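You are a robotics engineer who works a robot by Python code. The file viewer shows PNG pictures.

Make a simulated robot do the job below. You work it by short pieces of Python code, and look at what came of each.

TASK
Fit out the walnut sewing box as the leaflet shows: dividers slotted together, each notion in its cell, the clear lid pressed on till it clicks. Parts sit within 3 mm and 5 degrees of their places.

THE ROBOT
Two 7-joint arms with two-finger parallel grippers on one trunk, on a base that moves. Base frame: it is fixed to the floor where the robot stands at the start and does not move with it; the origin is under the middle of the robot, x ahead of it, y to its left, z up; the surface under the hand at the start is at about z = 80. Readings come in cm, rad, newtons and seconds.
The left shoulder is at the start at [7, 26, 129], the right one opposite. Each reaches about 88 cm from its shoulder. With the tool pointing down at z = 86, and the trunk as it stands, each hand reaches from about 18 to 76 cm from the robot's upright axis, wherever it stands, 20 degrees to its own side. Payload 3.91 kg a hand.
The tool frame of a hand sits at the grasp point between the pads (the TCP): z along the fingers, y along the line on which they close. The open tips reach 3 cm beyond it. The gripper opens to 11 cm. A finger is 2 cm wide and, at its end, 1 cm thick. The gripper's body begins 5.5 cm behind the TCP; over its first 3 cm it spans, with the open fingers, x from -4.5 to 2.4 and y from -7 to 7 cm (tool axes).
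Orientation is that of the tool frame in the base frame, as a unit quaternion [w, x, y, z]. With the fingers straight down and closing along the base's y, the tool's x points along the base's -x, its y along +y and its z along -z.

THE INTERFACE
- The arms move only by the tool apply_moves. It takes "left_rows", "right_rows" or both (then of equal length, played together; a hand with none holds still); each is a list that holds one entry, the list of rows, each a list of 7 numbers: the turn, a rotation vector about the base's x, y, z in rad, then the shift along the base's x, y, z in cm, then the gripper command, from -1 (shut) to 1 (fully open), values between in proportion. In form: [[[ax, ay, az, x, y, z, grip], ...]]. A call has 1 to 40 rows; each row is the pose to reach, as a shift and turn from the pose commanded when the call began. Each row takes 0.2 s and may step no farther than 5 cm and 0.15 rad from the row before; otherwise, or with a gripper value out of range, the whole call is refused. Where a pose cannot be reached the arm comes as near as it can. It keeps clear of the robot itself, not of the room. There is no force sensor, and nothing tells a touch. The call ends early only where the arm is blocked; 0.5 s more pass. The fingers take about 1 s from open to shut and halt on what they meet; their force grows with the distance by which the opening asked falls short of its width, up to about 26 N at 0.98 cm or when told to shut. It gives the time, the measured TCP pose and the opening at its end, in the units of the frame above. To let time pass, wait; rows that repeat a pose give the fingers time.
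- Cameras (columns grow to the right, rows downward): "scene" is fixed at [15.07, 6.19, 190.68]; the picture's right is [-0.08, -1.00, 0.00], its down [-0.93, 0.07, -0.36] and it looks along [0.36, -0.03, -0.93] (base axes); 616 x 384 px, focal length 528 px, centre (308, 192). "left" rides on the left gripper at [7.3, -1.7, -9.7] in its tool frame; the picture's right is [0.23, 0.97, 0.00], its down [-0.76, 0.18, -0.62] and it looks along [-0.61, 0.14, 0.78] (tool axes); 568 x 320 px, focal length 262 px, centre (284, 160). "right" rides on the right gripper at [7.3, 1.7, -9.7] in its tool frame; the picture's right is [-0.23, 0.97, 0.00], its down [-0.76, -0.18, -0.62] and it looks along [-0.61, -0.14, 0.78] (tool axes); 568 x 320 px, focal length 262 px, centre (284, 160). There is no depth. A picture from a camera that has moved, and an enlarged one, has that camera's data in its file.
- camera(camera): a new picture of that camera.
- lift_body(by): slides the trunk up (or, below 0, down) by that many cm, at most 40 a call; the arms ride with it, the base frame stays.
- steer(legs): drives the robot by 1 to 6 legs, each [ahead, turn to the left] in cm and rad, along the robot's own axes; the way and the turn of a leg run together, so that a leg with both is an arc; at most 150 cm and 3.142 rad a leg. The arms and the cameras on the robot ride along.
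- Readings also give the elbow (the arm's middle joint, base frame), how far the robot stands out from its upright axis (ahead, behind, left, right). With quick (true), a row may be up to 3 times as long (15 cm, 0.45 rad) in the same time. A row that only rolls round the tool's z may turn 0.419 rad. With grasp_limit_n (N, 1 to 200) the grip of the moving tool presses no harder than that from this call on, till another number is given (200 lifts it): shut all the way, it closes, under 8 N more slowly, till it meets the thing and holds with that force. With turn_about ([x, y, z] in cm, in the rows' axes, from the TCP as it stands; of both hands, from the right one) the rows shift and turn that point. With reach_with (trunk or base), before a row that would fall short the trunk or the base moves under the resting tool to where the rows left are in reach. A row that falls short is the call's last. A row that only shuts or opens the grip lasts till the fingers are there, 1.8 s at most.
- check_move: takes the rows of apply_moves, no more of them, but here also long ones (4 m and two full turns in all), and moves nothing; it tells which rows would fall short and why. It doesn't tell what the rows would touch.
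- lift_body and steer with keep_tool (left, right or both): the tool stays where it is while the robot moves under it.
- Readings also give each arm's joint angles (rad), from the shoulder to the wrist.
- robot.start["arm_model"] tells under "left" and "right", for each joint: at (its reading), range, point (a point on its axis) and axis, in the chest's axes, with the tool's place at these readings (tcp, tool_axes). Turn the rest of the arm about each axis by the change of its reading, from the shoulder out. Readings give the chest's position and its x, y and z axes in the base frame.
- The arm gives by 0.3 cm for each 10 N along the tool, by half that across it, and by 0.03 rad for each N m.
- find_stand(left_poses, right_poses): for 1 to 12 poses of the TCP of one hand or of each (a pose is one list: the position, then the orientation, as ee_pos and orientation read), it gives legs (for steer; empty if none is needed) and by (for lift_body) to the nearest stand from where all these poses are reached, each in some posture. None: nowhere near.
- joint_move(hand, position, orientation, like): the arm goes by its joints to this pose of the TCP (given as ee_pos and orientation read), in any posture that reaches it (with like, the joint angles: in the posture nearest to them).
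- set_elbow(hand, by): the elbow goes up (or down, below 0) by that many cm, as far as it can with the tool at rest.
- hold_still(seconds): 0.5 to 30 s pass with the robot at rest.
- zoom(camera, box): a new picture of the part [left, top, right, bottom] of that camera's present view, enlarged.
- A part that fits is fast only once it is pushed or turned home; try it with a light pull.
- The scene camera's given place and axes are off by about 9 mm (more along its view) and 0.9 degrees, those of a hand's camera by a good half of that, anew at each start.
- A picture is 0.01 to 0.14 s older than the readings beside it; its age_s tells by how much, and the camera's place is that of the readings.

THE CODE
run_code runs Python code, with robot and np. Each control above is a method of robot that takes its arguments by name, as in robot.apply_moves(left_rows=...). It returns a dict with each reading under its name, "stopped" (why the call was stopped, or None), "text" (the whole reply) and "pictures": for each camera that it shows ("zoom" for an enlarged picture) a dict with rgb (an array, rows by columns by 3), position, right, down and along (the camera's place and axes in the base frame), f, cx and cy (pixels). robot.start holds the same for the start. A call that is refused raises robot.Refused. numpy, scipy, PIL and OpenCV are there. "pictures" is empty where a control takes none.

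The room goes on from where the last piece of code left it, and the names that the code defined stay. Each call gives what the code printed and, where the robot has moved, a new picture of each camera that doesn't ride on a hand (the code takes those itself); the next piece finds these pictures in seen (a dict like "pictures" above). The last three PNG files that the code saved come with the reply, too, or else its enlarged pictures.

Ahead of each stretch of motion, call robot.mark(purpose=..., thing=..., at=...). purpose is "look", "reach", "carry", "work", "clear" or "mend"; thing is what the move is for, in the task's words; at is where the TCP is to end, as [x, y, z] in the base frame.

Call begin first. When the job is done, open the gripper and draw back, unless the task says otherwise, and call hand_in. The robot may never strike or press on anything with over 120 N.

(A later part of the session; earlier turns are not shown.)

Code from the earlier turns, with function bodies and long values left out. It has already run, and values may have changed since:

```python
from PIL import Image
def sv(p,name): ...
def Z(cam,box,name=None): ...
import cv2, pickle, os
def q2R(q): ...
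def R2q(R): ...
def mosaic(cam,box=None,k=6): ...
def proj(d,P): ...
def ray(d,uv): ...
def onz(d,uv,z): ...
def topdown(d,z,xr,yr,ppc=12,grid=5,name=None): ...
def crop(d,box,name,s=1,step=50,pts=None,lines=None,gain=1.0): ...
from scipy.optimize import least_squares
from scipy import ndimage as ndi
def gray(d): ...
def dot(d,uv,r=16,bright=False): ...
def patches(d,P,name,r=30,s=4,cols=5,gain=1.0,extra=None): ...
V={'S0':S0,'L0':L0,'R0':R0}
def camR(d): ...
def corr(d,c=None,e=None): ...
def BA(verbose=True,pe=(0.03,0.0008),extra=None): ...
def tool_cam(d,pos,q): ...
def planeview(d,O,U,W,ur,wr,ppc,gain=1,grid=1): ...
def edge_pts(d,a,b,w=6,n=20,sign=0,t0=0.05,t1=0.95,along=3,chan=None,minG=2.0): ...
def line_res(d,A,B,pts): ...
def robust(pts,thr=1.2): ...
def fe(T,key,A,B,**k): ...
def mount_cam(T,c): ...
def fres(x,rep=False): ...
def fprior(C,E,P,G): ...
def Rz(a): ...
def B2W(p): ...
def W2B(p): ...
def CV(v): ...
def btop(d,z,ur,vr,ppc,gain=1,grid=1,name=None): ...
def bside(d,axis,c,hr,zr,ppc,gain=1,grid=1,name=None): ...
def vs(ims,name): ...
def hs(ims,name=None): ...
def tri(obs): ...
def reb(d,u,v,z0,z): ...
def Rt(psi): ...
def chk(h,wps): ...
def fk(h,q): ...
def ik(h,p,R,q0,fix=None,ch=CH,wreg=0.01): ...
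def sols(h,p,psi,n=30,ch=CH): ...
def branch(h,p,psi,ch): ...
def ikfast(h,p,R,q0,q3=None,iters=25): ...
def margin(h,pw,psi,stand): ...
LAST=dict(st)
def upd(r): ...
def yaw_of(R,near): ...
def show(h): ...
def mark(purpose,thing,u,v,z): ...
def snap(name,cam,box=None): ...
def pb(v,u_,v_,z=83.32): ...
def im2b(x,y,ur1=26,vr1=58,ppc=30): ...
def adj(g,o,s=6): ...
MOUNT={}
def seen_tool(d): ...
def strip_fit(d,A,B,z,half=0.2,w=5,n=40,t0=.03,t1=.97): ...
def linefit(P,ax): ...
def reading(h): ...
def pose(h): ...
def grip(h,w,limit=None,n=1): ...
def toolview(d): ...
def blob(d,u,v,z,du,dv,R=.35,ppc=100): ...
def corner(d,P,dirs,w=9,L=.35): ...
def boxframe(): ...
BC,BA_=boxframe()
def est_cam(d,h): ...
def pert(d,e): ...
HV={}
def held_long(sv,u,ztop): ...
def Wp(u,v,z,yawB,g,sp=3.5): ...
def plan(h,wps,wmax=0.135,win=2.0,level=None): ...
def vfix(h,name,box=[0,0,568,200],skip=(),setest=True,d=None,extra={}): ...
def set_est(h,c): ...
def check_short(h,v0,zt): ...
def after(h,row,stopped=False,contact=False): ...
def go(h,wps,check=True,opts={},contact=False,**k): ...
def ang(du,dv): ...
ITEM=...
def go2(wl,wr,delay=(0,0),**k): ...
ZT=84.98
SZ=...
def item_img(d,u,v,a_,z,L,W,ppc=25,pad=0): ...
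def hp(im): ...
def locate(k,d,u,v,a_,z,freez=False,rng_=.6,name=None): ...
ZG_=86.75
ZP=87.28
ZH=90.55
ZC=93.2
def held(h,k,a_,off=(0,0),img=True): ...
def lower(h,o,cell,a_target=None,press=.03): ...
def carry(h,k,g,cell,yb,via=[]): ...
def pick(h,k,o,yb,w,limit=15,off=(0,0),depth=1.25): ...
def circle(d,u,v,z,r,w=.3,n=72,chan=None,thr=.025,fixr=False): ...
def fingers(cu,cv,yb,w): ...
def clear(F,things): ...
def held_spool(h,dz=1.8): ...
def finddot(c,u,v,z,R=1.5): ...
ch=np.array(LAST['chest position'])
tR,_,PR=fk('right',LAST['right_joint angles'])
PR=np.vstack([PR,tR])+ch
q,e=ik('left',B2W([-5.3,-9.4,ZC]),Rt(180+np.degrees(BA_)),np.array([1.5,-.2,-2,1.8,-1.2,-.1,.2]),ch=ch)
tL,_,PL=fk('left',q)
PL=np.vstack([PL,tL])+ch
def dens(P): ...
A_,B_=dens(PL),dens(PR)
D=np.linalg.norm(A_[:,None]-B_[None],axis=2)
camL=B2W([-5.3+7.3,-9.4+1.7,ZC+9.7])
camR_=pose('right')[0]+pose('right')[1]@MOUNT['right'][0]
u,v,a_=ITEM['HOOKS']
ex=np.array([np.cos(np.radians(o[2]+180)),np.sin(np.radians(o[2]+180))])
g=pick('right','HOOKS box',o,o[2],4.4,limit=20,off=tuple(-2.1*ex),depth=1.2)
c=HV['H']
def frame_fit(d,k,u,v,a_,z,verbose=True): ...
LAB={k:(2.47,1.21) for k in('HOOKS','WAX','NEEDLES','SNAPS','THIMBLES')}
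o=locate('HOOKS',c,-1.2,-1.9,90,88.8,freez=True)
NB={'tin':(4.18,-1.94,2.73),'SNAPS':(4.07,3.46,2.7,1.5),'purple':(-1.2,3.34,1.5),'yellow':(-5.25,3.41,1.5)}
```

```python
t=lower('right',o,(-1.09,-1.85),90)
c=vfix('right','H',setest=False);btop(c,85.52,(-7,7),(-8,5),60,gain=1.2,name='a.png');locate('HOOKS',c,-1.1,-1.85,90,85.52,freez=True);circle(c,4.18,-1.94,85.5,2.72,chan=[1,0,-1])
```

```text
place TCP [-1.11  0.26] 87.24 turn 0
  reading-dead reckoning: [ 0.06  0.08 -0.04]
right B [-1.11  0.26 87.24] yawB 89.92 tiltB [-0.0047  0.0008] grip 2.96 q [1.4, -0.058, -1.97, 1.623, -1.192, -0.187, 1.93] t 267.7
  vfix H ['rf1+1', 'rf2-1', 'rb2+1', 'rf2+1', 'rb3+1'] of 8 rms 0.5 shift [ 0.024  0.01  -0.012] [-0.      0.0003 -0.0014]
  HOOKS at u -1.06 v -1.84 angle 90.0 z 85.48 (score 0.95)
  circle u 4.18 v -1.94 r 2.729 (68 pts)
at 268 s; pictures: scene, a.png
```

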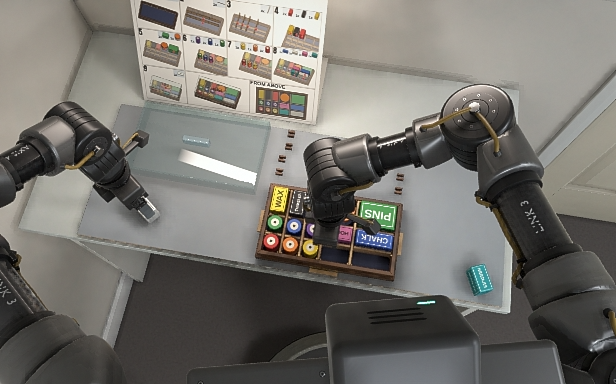

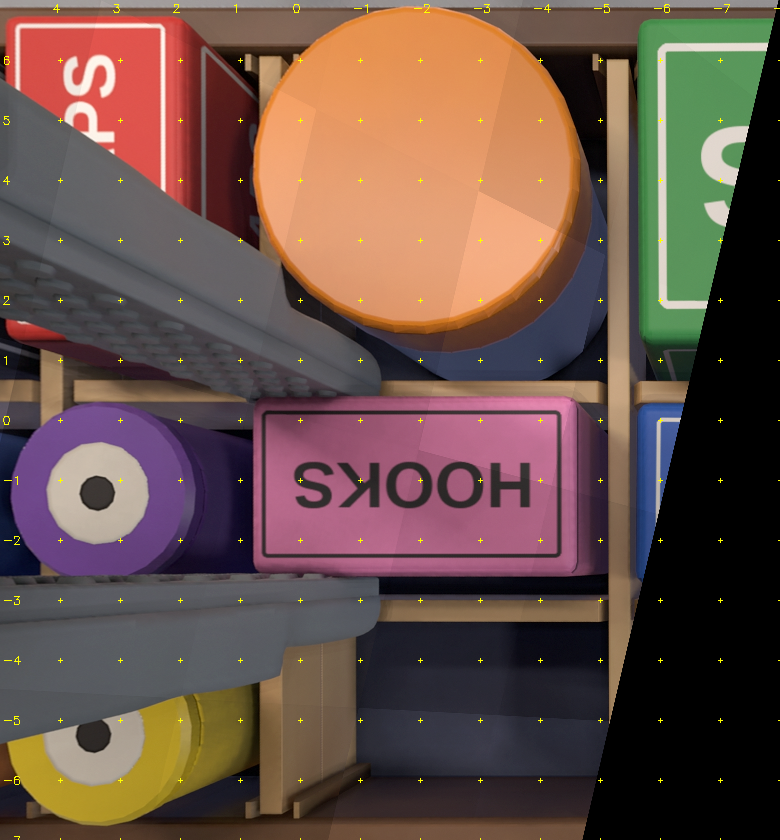

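```python
u,v,a_=ITEM['NEEDLES']
wps=[Wp(t[0],t[1],t[2]+1.8,t[3],3.36,.6),Wp(t[0],t[1],91.5,t[3],3.36,1.8),Wp(u,v,90.5,a_+180,4.4,3.8),Wp(u,v,89.4,a_+180,4.4,1.3)]
print(robot.check_move(right_rows=[plan('right',wps+[Wp(u,v,ZG_,a_+180,4.4,3),Wp(u,v,ZC,a_+180,4.4,3),Wp(-5.3,-1.85,ZC,270,0,5)])])['text'])
mark('clear','HOOKS box',t[0],t[1],92)
grip('right',3.36)
mark('reach','NEEDLES box',u,v,ZG_)
go('right',wps)
S6=snap('S6','scene',[240,160,420,290]);locate('HOOKS',CV('S6'),-1.1,-1.85,90,85.52);circle(CV('S6'),4.2,-1.85,85.5,2.72,chan=[1,0,-1])
u,v,a_=ITEM['ELASTIC'];L9=snap('L9','left',[0,0,568,200]);c=est_cam(L9,'left');oE=locate('ELASTIC',c,u,v,a_,ZT,freez=True)
ch=np.array(LAST['chest position']);tR,_,PR=fk('right',LAST['right_joint angles']);PR=np.vstack([PR,tR])+ch
B_=dens(PR);D=np.linalg.norm(A_[:,None]-B_[None],axis=2);print('axis distance',D.min())
camR_=pose('right')[0]+pose('right')[1]@MOUNT['right'][0];print(np.linalg.norm(B_-camL,axis=1).min(),np.linalg.norm(A_-camR_,axis=1).min())
```

```text
every row is in reach
right opening 3.39
  reading-dead reckoning: [-0.02 -0.06  0.07]
right B [ -5.43 -31.95  89.44] yawB 203.44 tiltB [ 0.0033 -0.0028] grip 4.38 q [1.456, 0.787, -2.204, 2.407, -1.103, -0.572, -0.22] t 273.6
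  HOOKS at u -0.98 v -1.90 angle 90.0 z 85.52 (score 0.99)
  circle u 4.49 v -1.98 r 2.738 (70 pts)
L9 cam in tool [ 7.288 -1.745 -9.817] [-0.6057  0.141   0.7831] [ 0.2268  0.974  -0.0001]
  ELASTIC at u -1.31 v 41.30 angle 53.5 z 84.96 (score 0.99)
axis distance 22.09376105557681
25.328984868689343 22.0871997952802
at 274 s; pictures: scene, 2769_zoom.png, 2770_zoom.png, 2771_zoom.png
```

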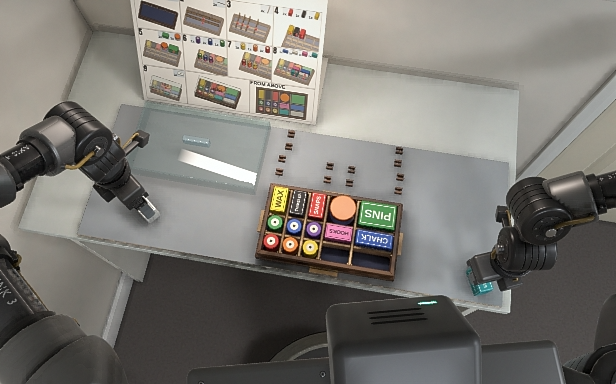

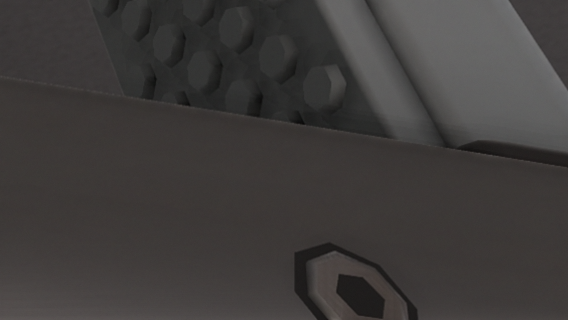

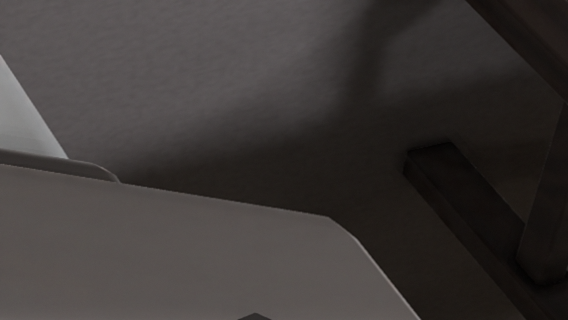

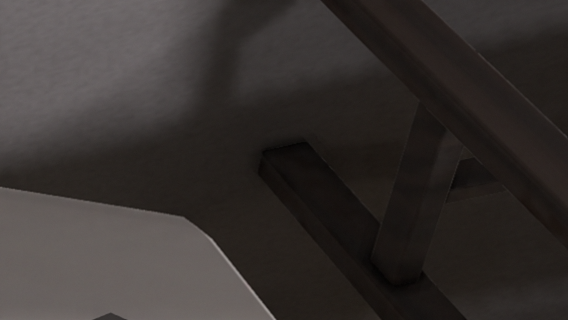

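```python
g=pick('left','ELASTIC box',oE,oE[2]+90,8.9)
carry('left','ELASTIC box',g,(-5.27,-9.37),180)
o=held('left','ELASTIC',90)
hs([btop(CV('S2'),84.7,(4,24),(15,22),45,gain=1.2),btop(CV('S4'),84.7,(4,24),(44,51),45,gain=1.2)],'b.png');
```

```text
reading-dead reckoning: [-0.05  0.14 -0.07]
left B [-1.33 41.36 86.69] yawB 143.49 tiltB [-0.     0.007] grip 8.86 q [1.501, 0.785, -2.131, 1.511, -0.965, -0.012, -1.723] t 275.1
left opening 7.42
  reading-dead reckoning: [ 0.04 -0.11  0.01]
left B [-5.24 -9.44 90.66] yawB 180.08 tiltB [-0.0068 -0.0021] grip 7.42 q [1.447, -0.276, -1.944, 1.67, -1.237, -0.155, 0.122] t 282.1
  vfix H ['rf1+1', 'rf2-1', 'rf2+1', 'rr1-1'] of 8 rms 0.5 shift [-0.033 -0.011  0.054] [-0.0003  0.     -0.0005]
left B [-5.28 -9.45 90.71] yawB 180.05 tiltB [-0.0071 -0.0021] grip 7.42 q [1.447, -0.276, -1.944, 1.67, -1.237, -0.155, 0.122] t 282.1
  ELASTIC at u -5.14 v -9.47 angle 89.7 z 88.94 (score 0.87)
  ELASTIC at u -5.22 v -9.50 angle 89.8 z 88.80 (score 0.95)
at 282 s; pictures: scene, a.png, b.png
```

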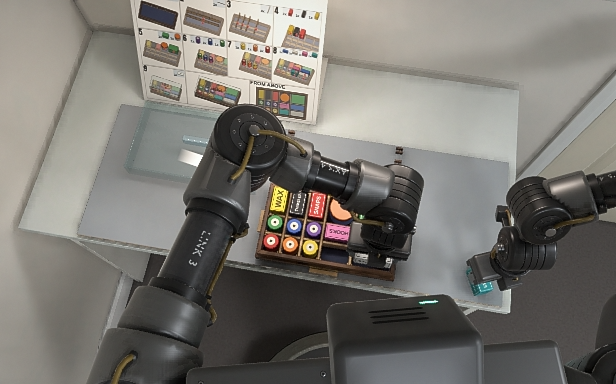

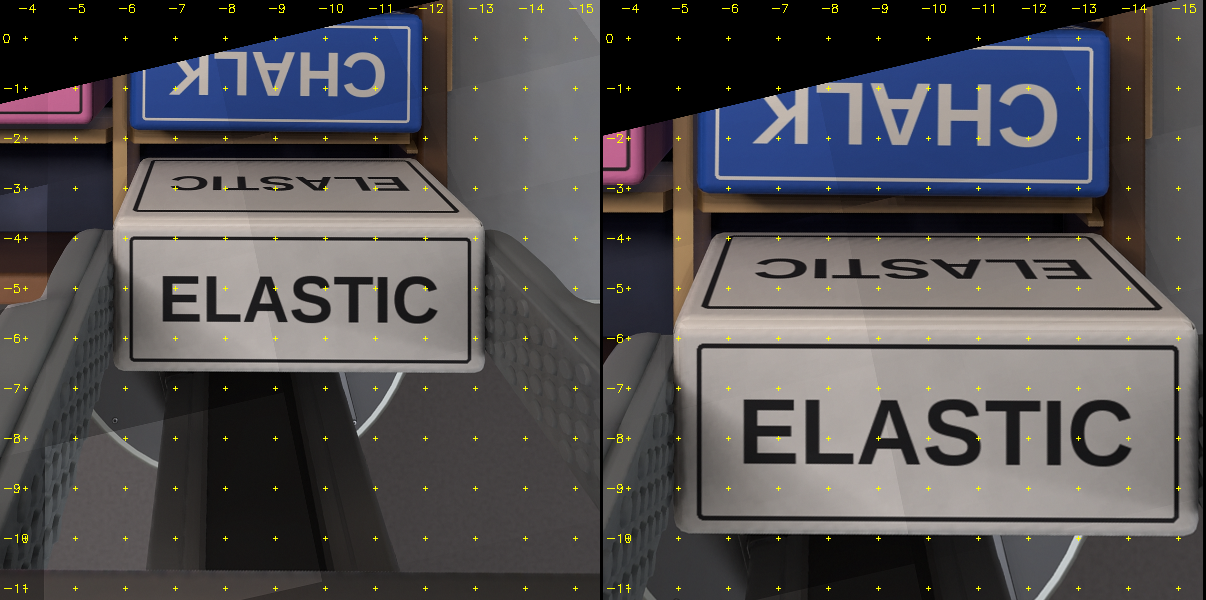

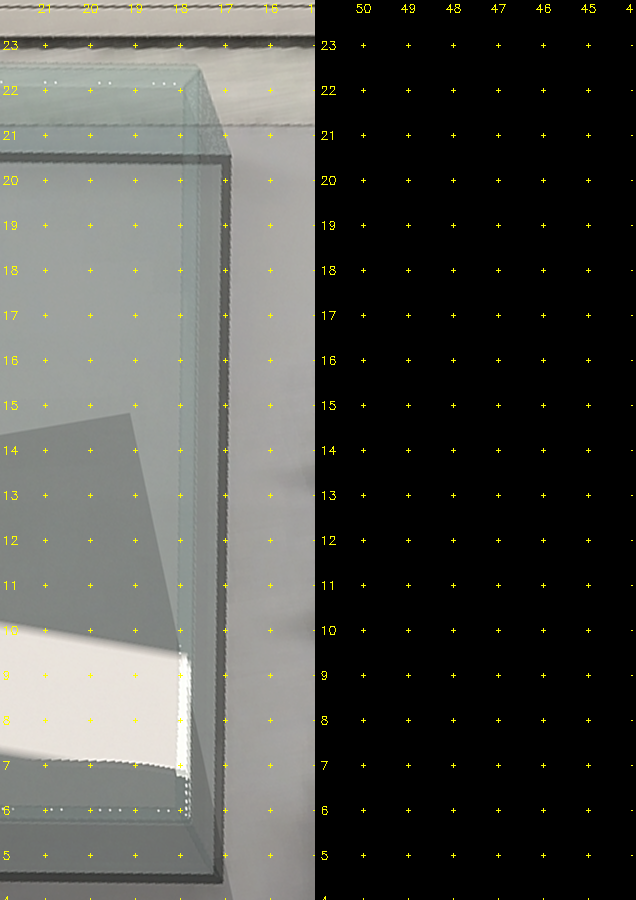

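```python
t=lower('left',o,(-5.28,-9.34),90)
mark('clear','ELASTIC box',t[0],t[1],92)
grip('left',8.5)
mark('reach','lid',14.4,32.3,88)
go('left',[Wp(t[0],t[1],93,t[3],8.5,1.8),Wp(14.4,32.3,94.5,270,3.6,4)])
S7=snap('S7','scene',[60,90,420,290]);locate('ELASTIC',CV('S7'),-5.3,-9.4,90,85.52);btop(CV('S7'),85.52,(-9,9),(-15,15),46,gain=1.3,name='a.png')
u,v,a_=ITEM['NEEDLES'];R9=snap('R9','right',[0,0,568,200]);c=est_cam(R9,'right');o=locate('NEEDLES',c,u,v,a_,ZT);o=locate('NEEDLES',c,u,v,a_,ZT,freez=True);btop(c,ZT,(-12,2),(-40,-24),45,name='b.png')
btop(CV('S7'),84.7,(3,26),(14,50),38,gain=1.2,name='c.png');
```

```text
place TCP [-5.33 -9.29] 87.4 turn 0
  reading-dead reckoning: [ 0.02  0.09 -0.15]
left B [-5.33 -9.29 87.4 ] yawB 180.07 tiltB [-0.0062  0.    ] grip 7.42 q [1.382, -0.278, -1.998, 1.604, -1.196, -0.195, 0.063] t 283.7
left opening 8.48
  reading-dead reckoning: [ 0.14  0.04 -0.01]
left B [14.48 32.32 94.49] yawB 269.94 tiltB [-0.0039 -0.0013] grip 3.65 q [1.538, 0.346, -1.976, 0.974, -1.201, 0.206, 0.422] t 288.4
  ELASTIC at u -5.06 v -9.28 angle 90.1 z 85.52 (score 0.99)
R9 cam in tool [ 7.335  1.729 -9.861] [-0.6077 -0.1426  0.7813] [-0.2297  0.9732 -0.001 ]
  NEEDLES at u -5.65 v -31.93 angle 23.4 z 84.98 (score 0.99)
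  NEEDLES at u -5.64 v -31.92 angle 23.4 z 85.00 (score 0.99)
at 288 s; pictures: scene, a.png, b.png, c.png
```

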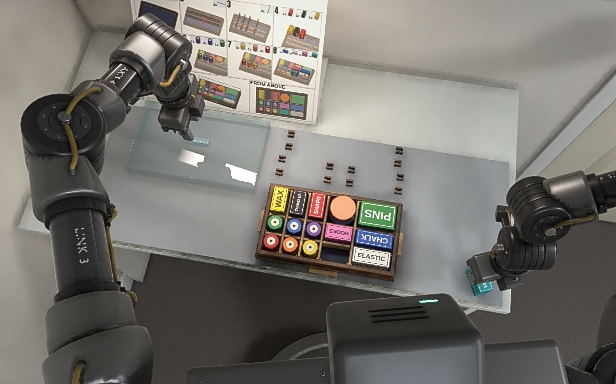

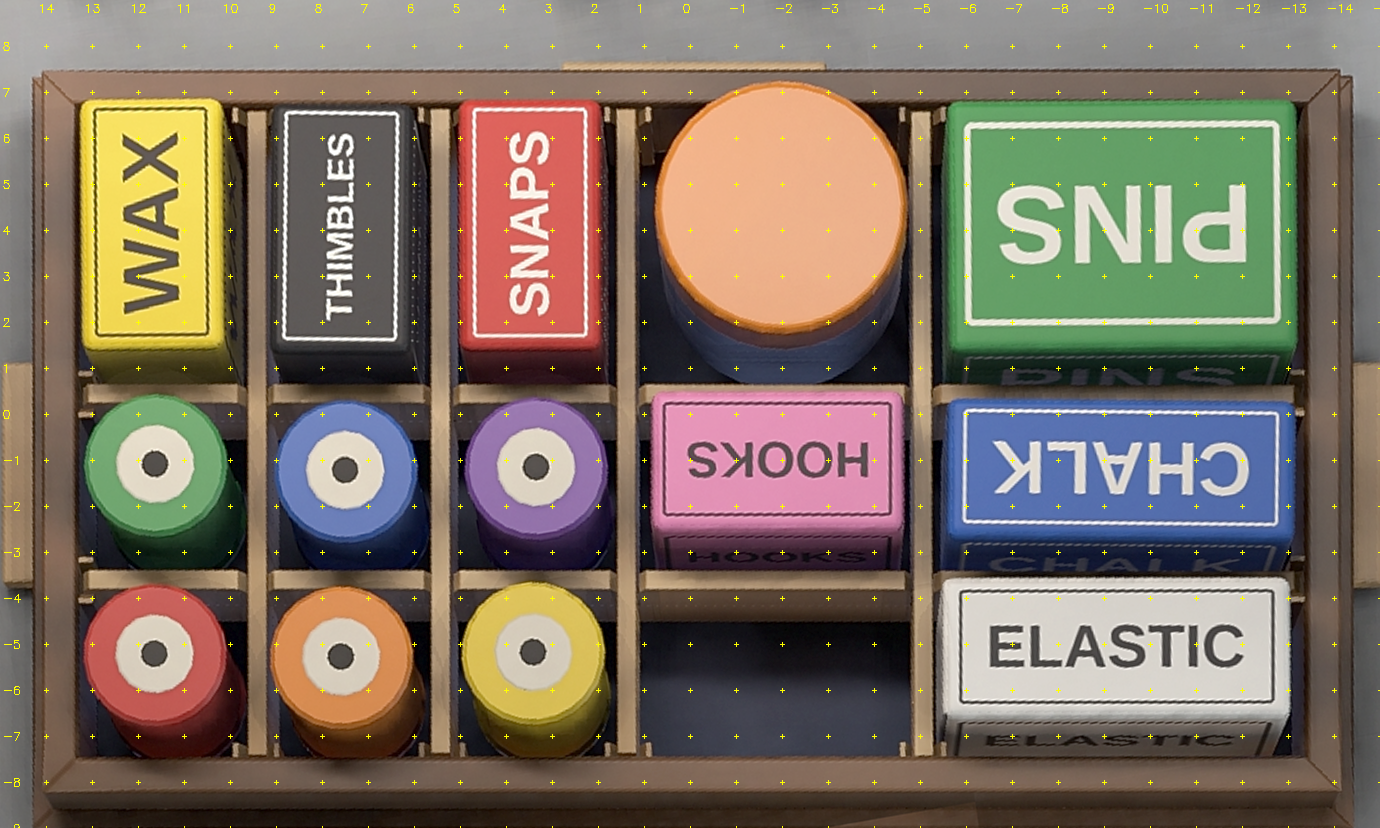

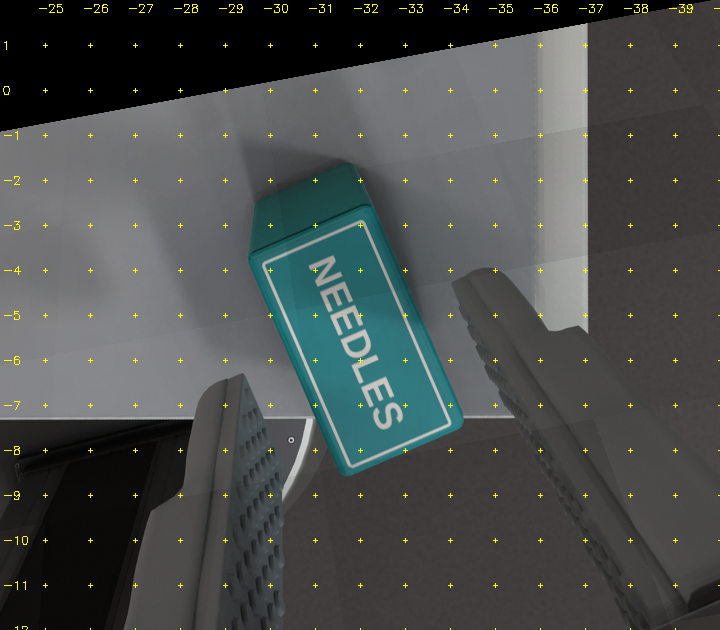

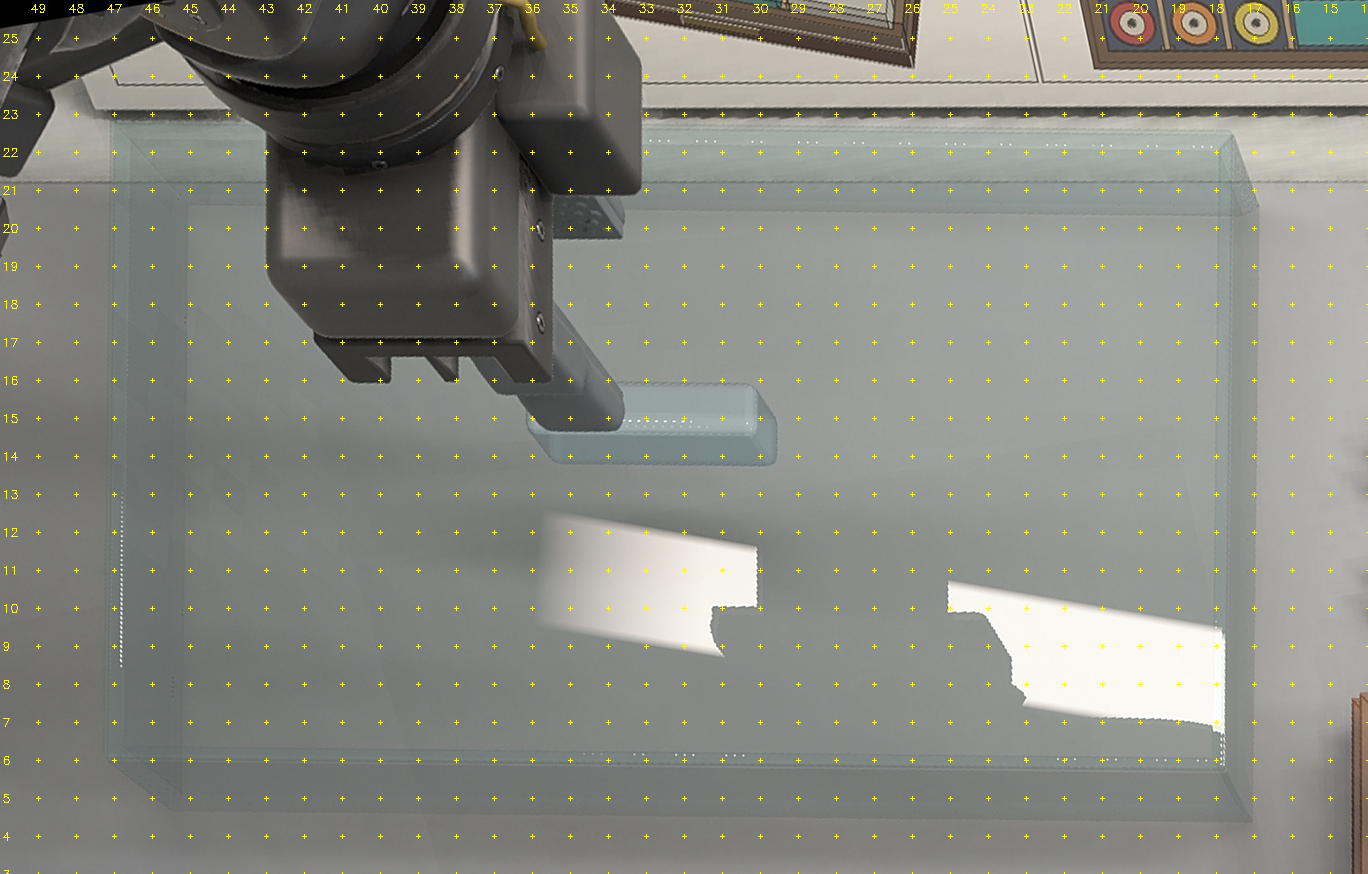

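```python
oN=o
mark('mend','ELASTIC box',-5.07,-9.28,87.3)
p=W2B(pose('right')[0])
go('right',[Wp(p[0],p[1],90.5,203.2,4.4,1.3),Wp(-5.07,-9.28,90.5,180,8.8,3),Wp(-5.07,-9.28,89.3,180,8.8,1)])
c=vfix('right','H');o=locate('ELASTIC',c,-5.07,-9.28,90,85.52);o=locate('ELASTIC',c,-5.07,-9.28,90,85.52,freez=True)
hs([btop(c,85.55,(-9,2),(-16,2),45),btop(c,84.03,(-9,2),(-16,-2),45)],'a.png');locate('HOOKS',c,-1,-1.9,90,85.55)
```

```text
reading-dead reckoning: [ 0.05  0.06 -0.04]
right B [-5.04 -9.24 89.27] yawB 180.10 tiltB [0.0027 0.0017] grip 8.77 q [1.443, 0.117, -2.04, 2.046, -1.185, -0.328, 0.572] t 291.3
  vfix H ['rf2-1', 'rf2+1', 'rf3+1', 'rr1-1', 'rr1+1'] of 9 rms 0.5 shift [ 0.078 -0.036 -0.005] [-0.0003 -0.0001 -0.0006]
right B [-4.96 -9.27 89.27] yawB 180.06 tiltB [0.0024 0.0016] grip 8.77 q [1.443, 0.117, -2.04, 2.046, -1.185, -0.328, 0.572] t 291.3
  ELASTIC at u -5.14 v -9.27 angle 90.1 z 85.52 (score 0.97)
  ELASTIC at u -5.12 v -9.27 angle 90.1 z 85.56 (score 0.98)
  HOOKS at u -1.05 v -1.90 angle 90.0 z 85.55 (score 0.99)
at 291 s; pictures: scene, a.png
```

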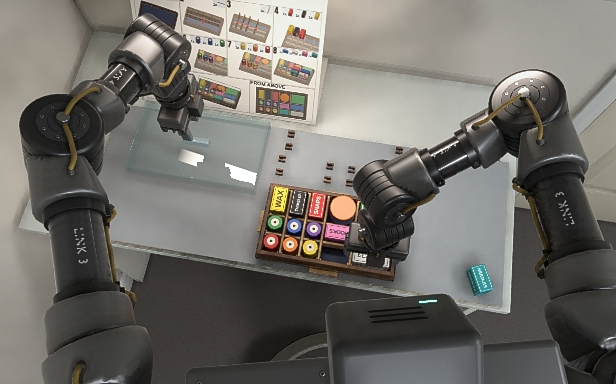

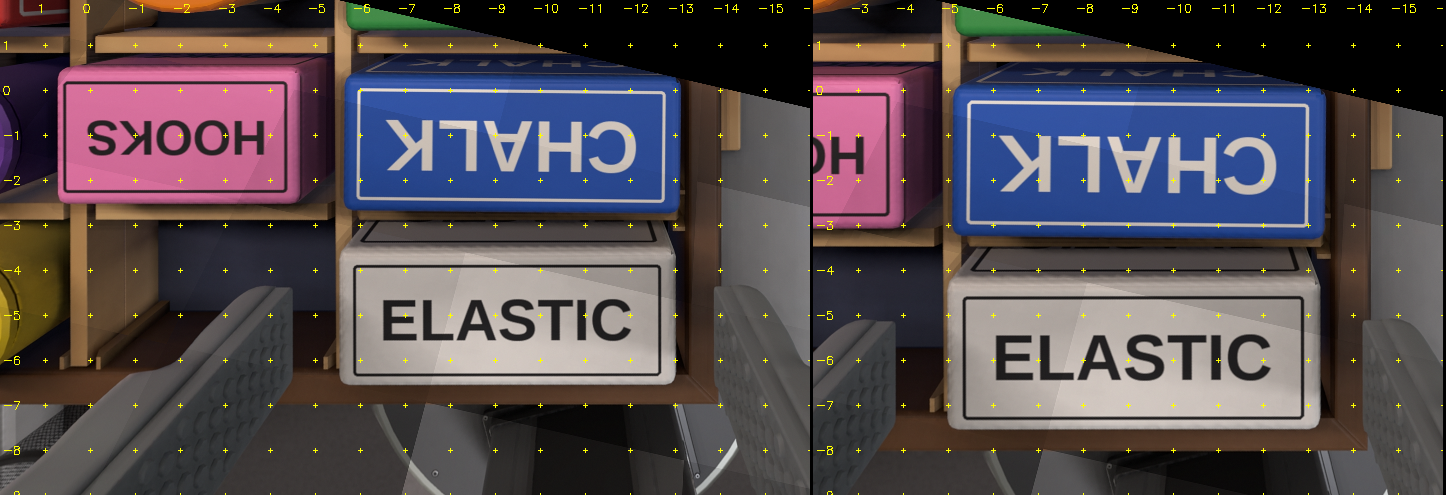

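```python
go('right',[Wp(-5.12,-9.27,87.35,180,8.8,.7)],win=1)
grip('right',0,limit=12)
go('right',[Wp(-5.15,-9.29,87.55,180,0,.2),Wp(-5.31,-9.38,87.5,180,0,.2),Wp(-5.31,-9.38,87.33,180,0,.2)],win=.5,contact=True)
c=vfix('right','H',setest=False);locate('ELASTIC',c,-5.3,-9.38,90,85.55,freez=True);btop(c,85.55,(-9,2),(-16,2),45,name='a.png');
```

```text
reading-dead reckoning: [-0.02  0.01  0.12]
right B [-5.12 -9.27 87.36] yawB 180.22 tiltB [0.0021 0.0011] grip 8.77 q [1.412, 0.11, -2.073, 2.007, -1.15, -0.356, 0.538] t 292.6
right opening 7.42
  reading-dead reckoning: [0.04 0.14 0.08]
right B [-5.31 -9.38 87.33] yawB 180.18 tiltB [0.0021 0.0022] grip 7.44 q [1.41, 0.112, -2.073, 2.012, -1.152, -0.361, 0.543] t 294.9
  vfix H ['rf2-1', 'rf2+1', 'rr1-1'] of 8 rms 0.3 shift [ 0.052 -0.008  0.072] [-0.0002 -0.     -0.0007]
  ELASTIC at u -5.38 v -9.37 angle 90.1 z 85.43 (score 0.93)
at 295 s; pictures: scene, a.png
```

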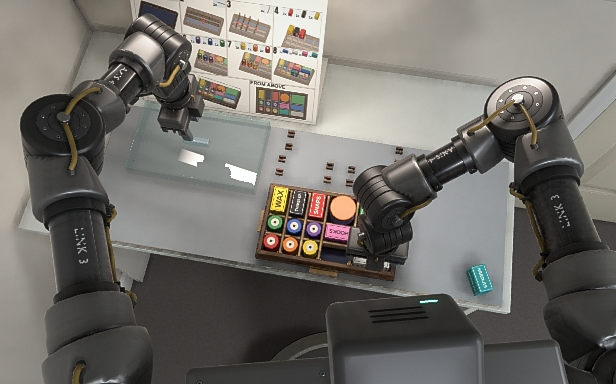

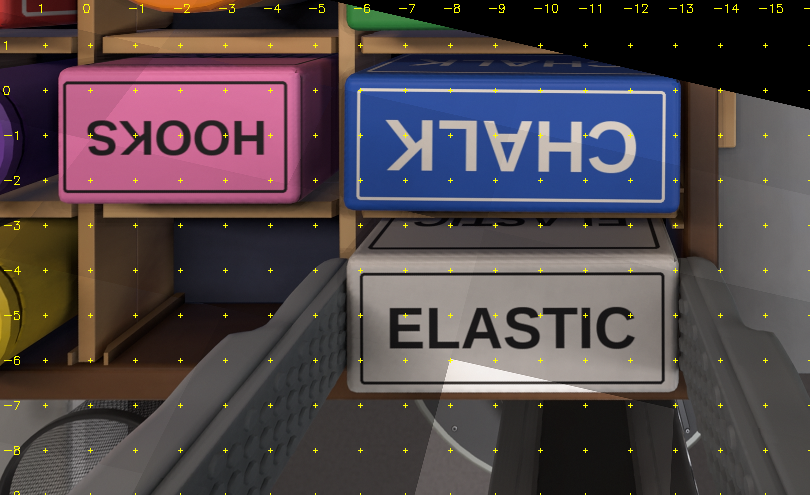

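```python
snap('S','scene',[60,60,520,320]);c=CV('S')
im=btop(c,84.98,(-14,26),(-42,50),14,grid=5,name='a.png')
print(robot.start['pictures'].keys())
```

```text
dict_keys(['scene', 'right', 'left'])
at 295 s; pictures: a.png
```

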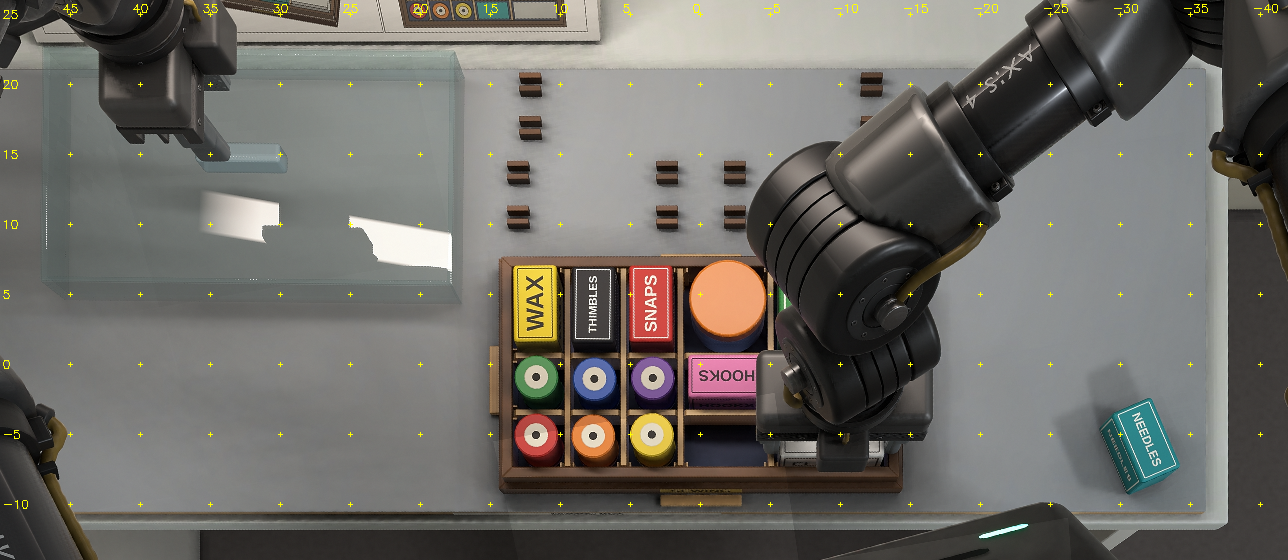

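```python
p=W2B(pose('right')[0]);print(p)
mark('clear','ELASTIC',p[0],p[1],90.5)
grip('right',8.5)
go('right',[Wp(p[0],p[1],p[2]+1.4,180,8.5,.7),Wp(p[0],p[1],90.4,180,8.5,1.6)],win=1)
mark('reach','NEEDLES',-5.55,-31.92,89.4)
go('right',[Wp(-5.4,-22,90.6,195,6,3.5),Wp(-5.55,-31.92,89.6,203.2,4.4,3)])
snap('S','scene',[240,160,520,320]);c=CV('S')
o=locate('ELASTIC',c,-5.26,-9.36,90,85.55)
frame_fit(c,'ELASTIC',o[0],o[1],o[2],85.55)
im=btop(c,85.55,(-10,10),(-16,16),36,grid=2,name='a.png')
```

```text
[-5.31 -9.38 87.33]
right opening 8.56
  reading-dead reckoning: [0.04 0.11 0.02]
right B [-5.31 -9.37 90.4 ] yawB 180.15 tiltB [0.0034 0.0026] grip 8.56 q [1.47, 0.113, -2.037, 2.08, -1.19, -0.316, 0.607] t 297.1
  reading-dead reckoning: [-0.1  -0.09 -0.01]
right B [ -5.61 -31.97  89.59] yawB 203.45 tiltB [ 0.002  -0.0028] grip 5.01 q [1.433, 0.787, -2.199, 2.402, -1.103, -0.586, -0.225] t 299.3
  ELASTIC at u -5.23 v -9.39 angle 90.1 z 85.55 (score 0.99)
  ELASTIC frame u -5.23 v -9.40 angle 90.14  size 6.786 x 2.417 (36)
at 299 s; pictures: scene, a.png
```

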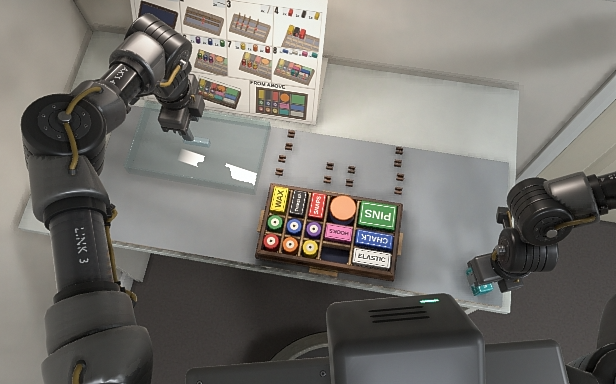

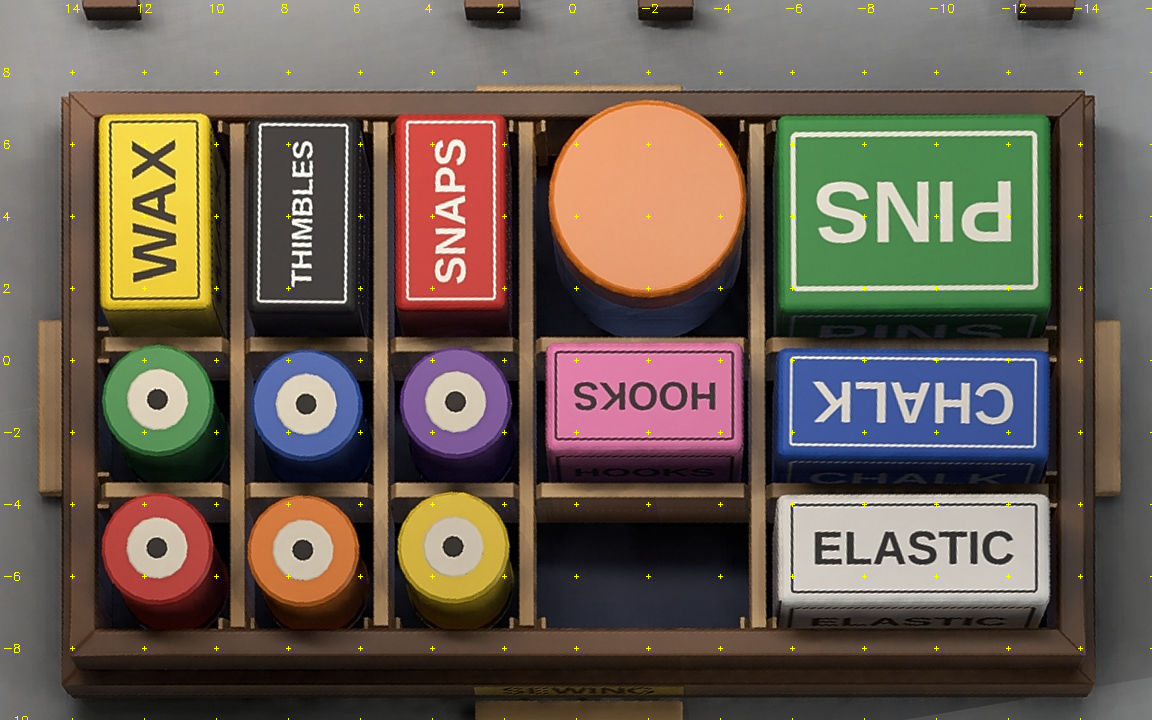

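```python
print(list(V.keys()))
d=mosaic('scene',[130,0,340,130])
crop(d,[130*6,0,340*6,130*6],'b.png',s=1,step=0)
d=snap('N','right',[0,0,568,320]);c=est_cam(d,'right')
o=locate('NEEDLES',c,-5.55,-31.92,23.2,84.98)
o2=frame_fit(c,'NEEDLES',*o)
hs([btop(c,84.98,(-11,0),(-37,-27),50),cv2.resize(d['rgb'],None,fx=.25,fy=.25,interpolation=cv2.INTER_AREA)],'a.png')
show('right')
```

```text
['S0', 'L0', 'R0', 'S1', 'L1', 'R1', 'L2', 'S2', 'L3', 'S3', 'L4', 'S4', 'L5', 'L6', 'L7', 'S5', 'H', 'SS', 'S6', 'L8', 'SL', 'R0f', 'L9', 'R9', 'S7', 'S']
N cam in tool [ 7.292  1.7   -9.852] [-0.6076 -0.142   0.7815] [-0.229   0.9734 -0.0011]
  NEEDLES at u -5.43 v -31.79 angle 23.3 z 84.98 (score 0.99)
  NEEDLES frame u -5.43 v -31.79 angle 23.27  size 4.899 x 2.411 (36)
right B [ -5.61 -31.97  89.59] yawB 203.45 tiltB [ 0.002  -0.0028] grip 5.01 q [1.433, 0.787, -2.199, 2.402, -1.103, -0.586, -0.225] t 299.3
at 299 s; pictures: b.png, a.png
```

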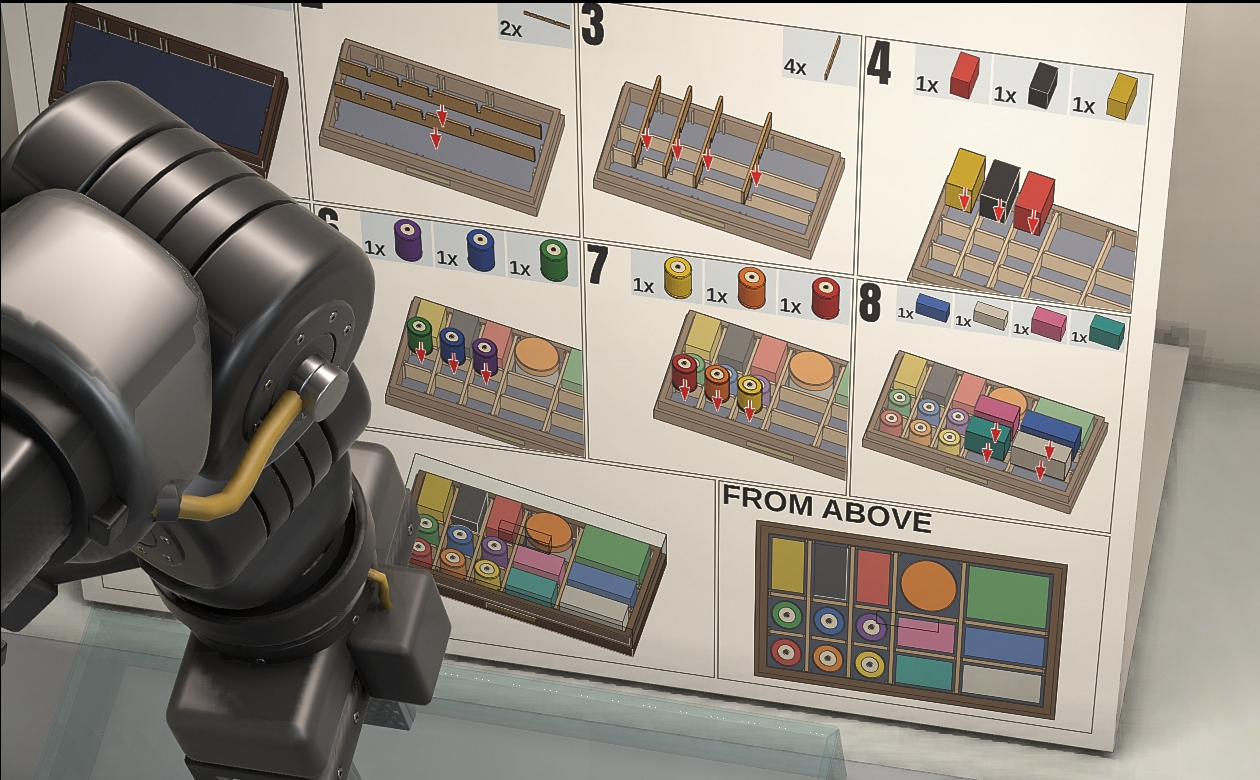

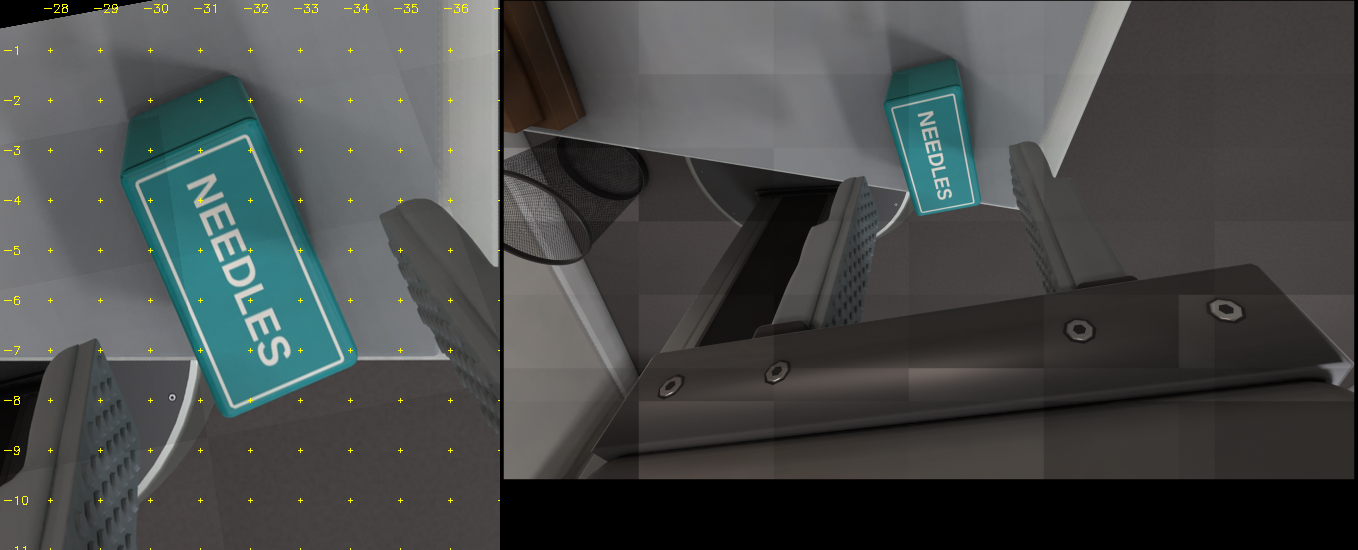

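```python
DEP=.8
g=pick('right','NEEDLES',(o2[0],o2[1],o2[2],84.98),203.3,4.4,limit=18,depth=DEP)
zc=ZC+.1; zh=ZH+(1.25-DEP)+.1
print(ZP,ZC,ZH,zh)
mark('carry','NEEDLES',-5.32,-1.85,85.55+3-DEP)
rows=plan('right',[Wp(g[0],g[1],zc-1.5,g[3],0,2),Wp(-5.35,-20,zc+.1,232,0,3.5),Wp(-5.32,-1.85,zc+.1,270,0,3.5),Wp(-5.32,-1.85,zh+.9,270,0,1.2)])
print(len(rows));print(robot.check_move(right_rows=[rows])['text'])
```

```text
reading-dead reckoning: [0.09 0.15 0.03]
right B [ -5.4  -31.74  87.19] yawB 203.39 tiltB [ 0.0023 -0.0008] grip 4.39 q [1.365, 0.78, -2.187, 2.327, -1.063, -0.611, -0.297] t 300.8
right opening 2.95
87.28 93.2 90.55 91.1
15
every row is in reach
at 302 s; pictures: scene
```

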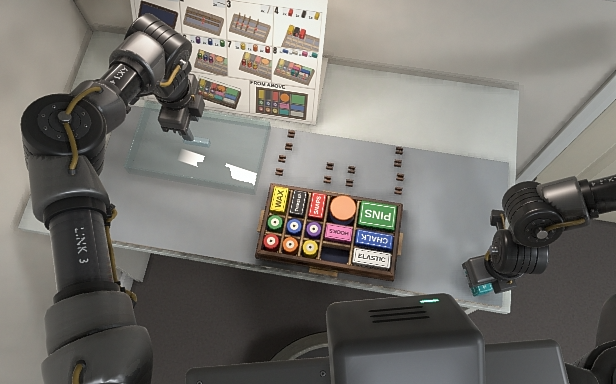

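```python
go('right',[Wp(g[0],g[1],zc-1.5,g[3],0,2),Wp(-5.35,-20,zc+.1,232,0,3.5),Wp(-5.32,-1.85,zc+.1,270,0,3.5),Wp(-5.32,-1.85,zh,270,0,1.2)])
c=vfix('right','H');p=W2B(pose('right')[0]);z=p[2]-(3-DEP)
o=locate('NEEDLES',c,p[0],p[1],90,z)
o=locate('NEEDLES',c,o[0],o[1],o[2],z,freez=True,rng_=.2)
frame_fit(c,'NEEDLES',*o)
hs([btop(c,o[3],(-11,1),(-8,4),45),btop(c,84.03,(-11,1),(-8,4),45)],'a.png')
Image.fromarray(cv2.resize(c['rgb'][:1200],None,fx=.4,fy=.4,interpolation=cv2.INTER_AREA)).save('b.png')
```

```text
reading-dead reckoning: [ 0.07  0.02 -0.02]
right B [-5.28 -1.83 91.08] yawB 269.97 tiltB [0.0028 0.0041] grip 2.95 q [1.497, -0.066, -2.014, 1.876, -1.168, -0.197, -0.972] t 305.9
  vfix H ['rf2-1', 'rf2+1', 'rb3-1'] of 5 rms 0.8 shift [-0.021  0.09  -0.018] [-0.     -0.0002 -0.0013]
right B [-5.3  -1.74 91.07] yawB 269.90 tiltB [0.0028 0.0039] grip 2.95 q [1.497, -0.066, -2.014, 1.876, -1.168, -0.197, -0.972] t 305.9
  NEEDLES at u -5.32 v -1.93 angle 89.9 z 88.87 (score 0.95)
  NEEDLES at u -5.33 v -1.97 angle 90.0 z 88.79 (score 0.97)
  NEEDLES frame u -5.33 v -1.97 angle 89.95  size 4.931 x 2.397 (36)
at 306 s; pictures: scene, a.png, b.png
```

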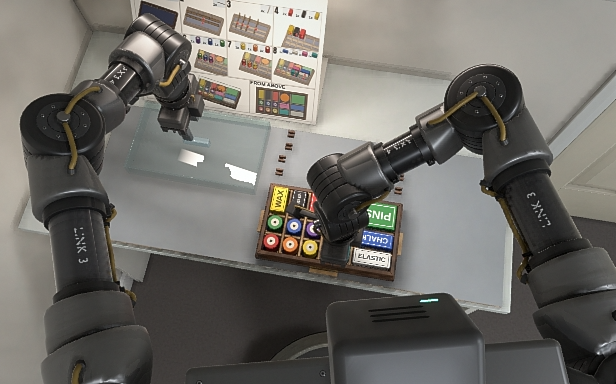

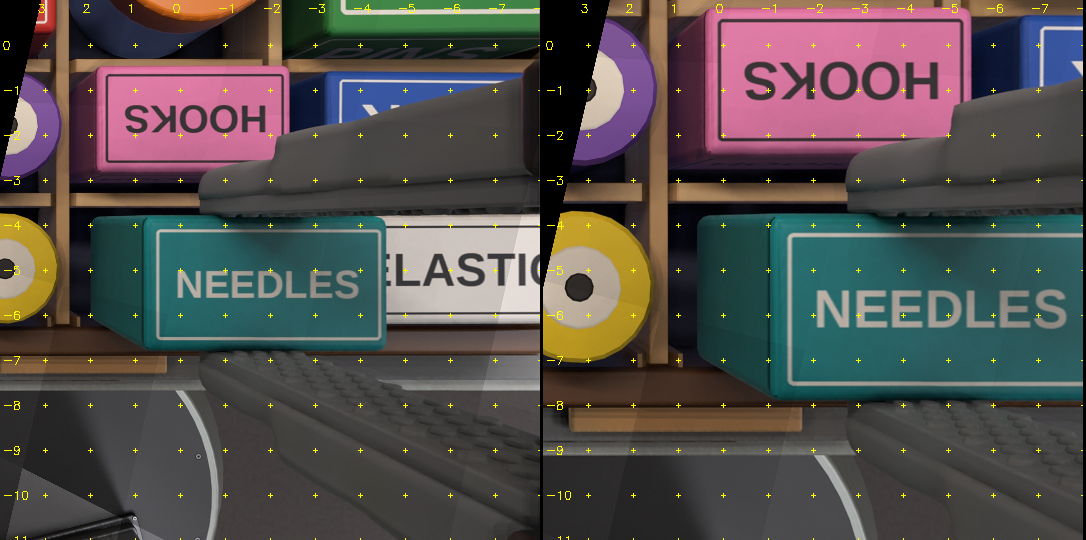

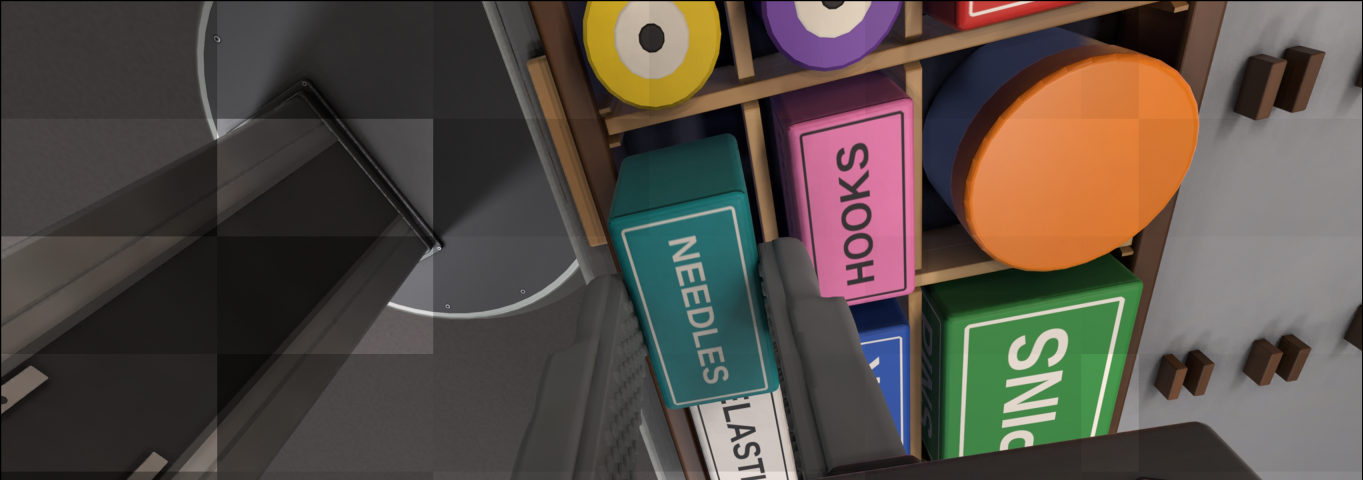

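```python
t=lower('right',(o[0],-1.96,90,88.83),(-5.32,-1.85),press=.02)
c=vfix('right','H');p=W2B(pose('right')[0])
o=locate('NEEDLES',c,-5.32,-1.85,90,85.55)
o=locate('NEEDLES',c,o[0],o[1],o[2],85.55,freez=True,rng_=.2)
frame_fit(c,'NEEDLES',*o)
hs([btop(c,85.55,(-9,1),(-7,3),55),btop(c,84.03,(-9,1),(-7,3),55)],'a.png')
Image.fromarray(cv2.resize(c['rgb'][:1200],None,fx=.4,fy=.4,interpolation=cv2.INTER_AREA)).save('b.png')
```

```text
place TCP [-5.29 -1.63] 87.74 turn 0
  reading-dead reckoning: [-0.02 -0.07  0.07]
right B [-5.29 -1.63 87.74] yawB 269.85 tiltB [0.0009 0.0036] grip 2.95 q [1.431, -0.073, -2.058, 1.803, -1.131, -0.239, -1.031] t 307.6
  vfix H ['rb2-1', 'rf2-1', 'rf2+1', 'rb3-1'] of 7 rms 0.7 shift [-0.006 -0.061  0.068] [ 0.0003 -0.     -0.0006]
right B [-5.3 -1.7 87.8] yawB 269.81 tiltB [0.0011 0.0035] grip 2.95 q [1.431, -0.073, -2.058, 1.803, -1.131, -0.239, -1.031] t 307.6
  NEEDLES at u -5.32 v -1.91 angle 89.9 z 85.55 (score 0.97)
  NEEDLES at u -5.32 v -1.92 angle 89.9 z 85.54 (score 0.97)
  NEEDLES frame u -5.33 v -1.92 angle 89.85  size 4.933 x 2.394 (36)
at 308 s; pictures: scene, a.png, b.png
```

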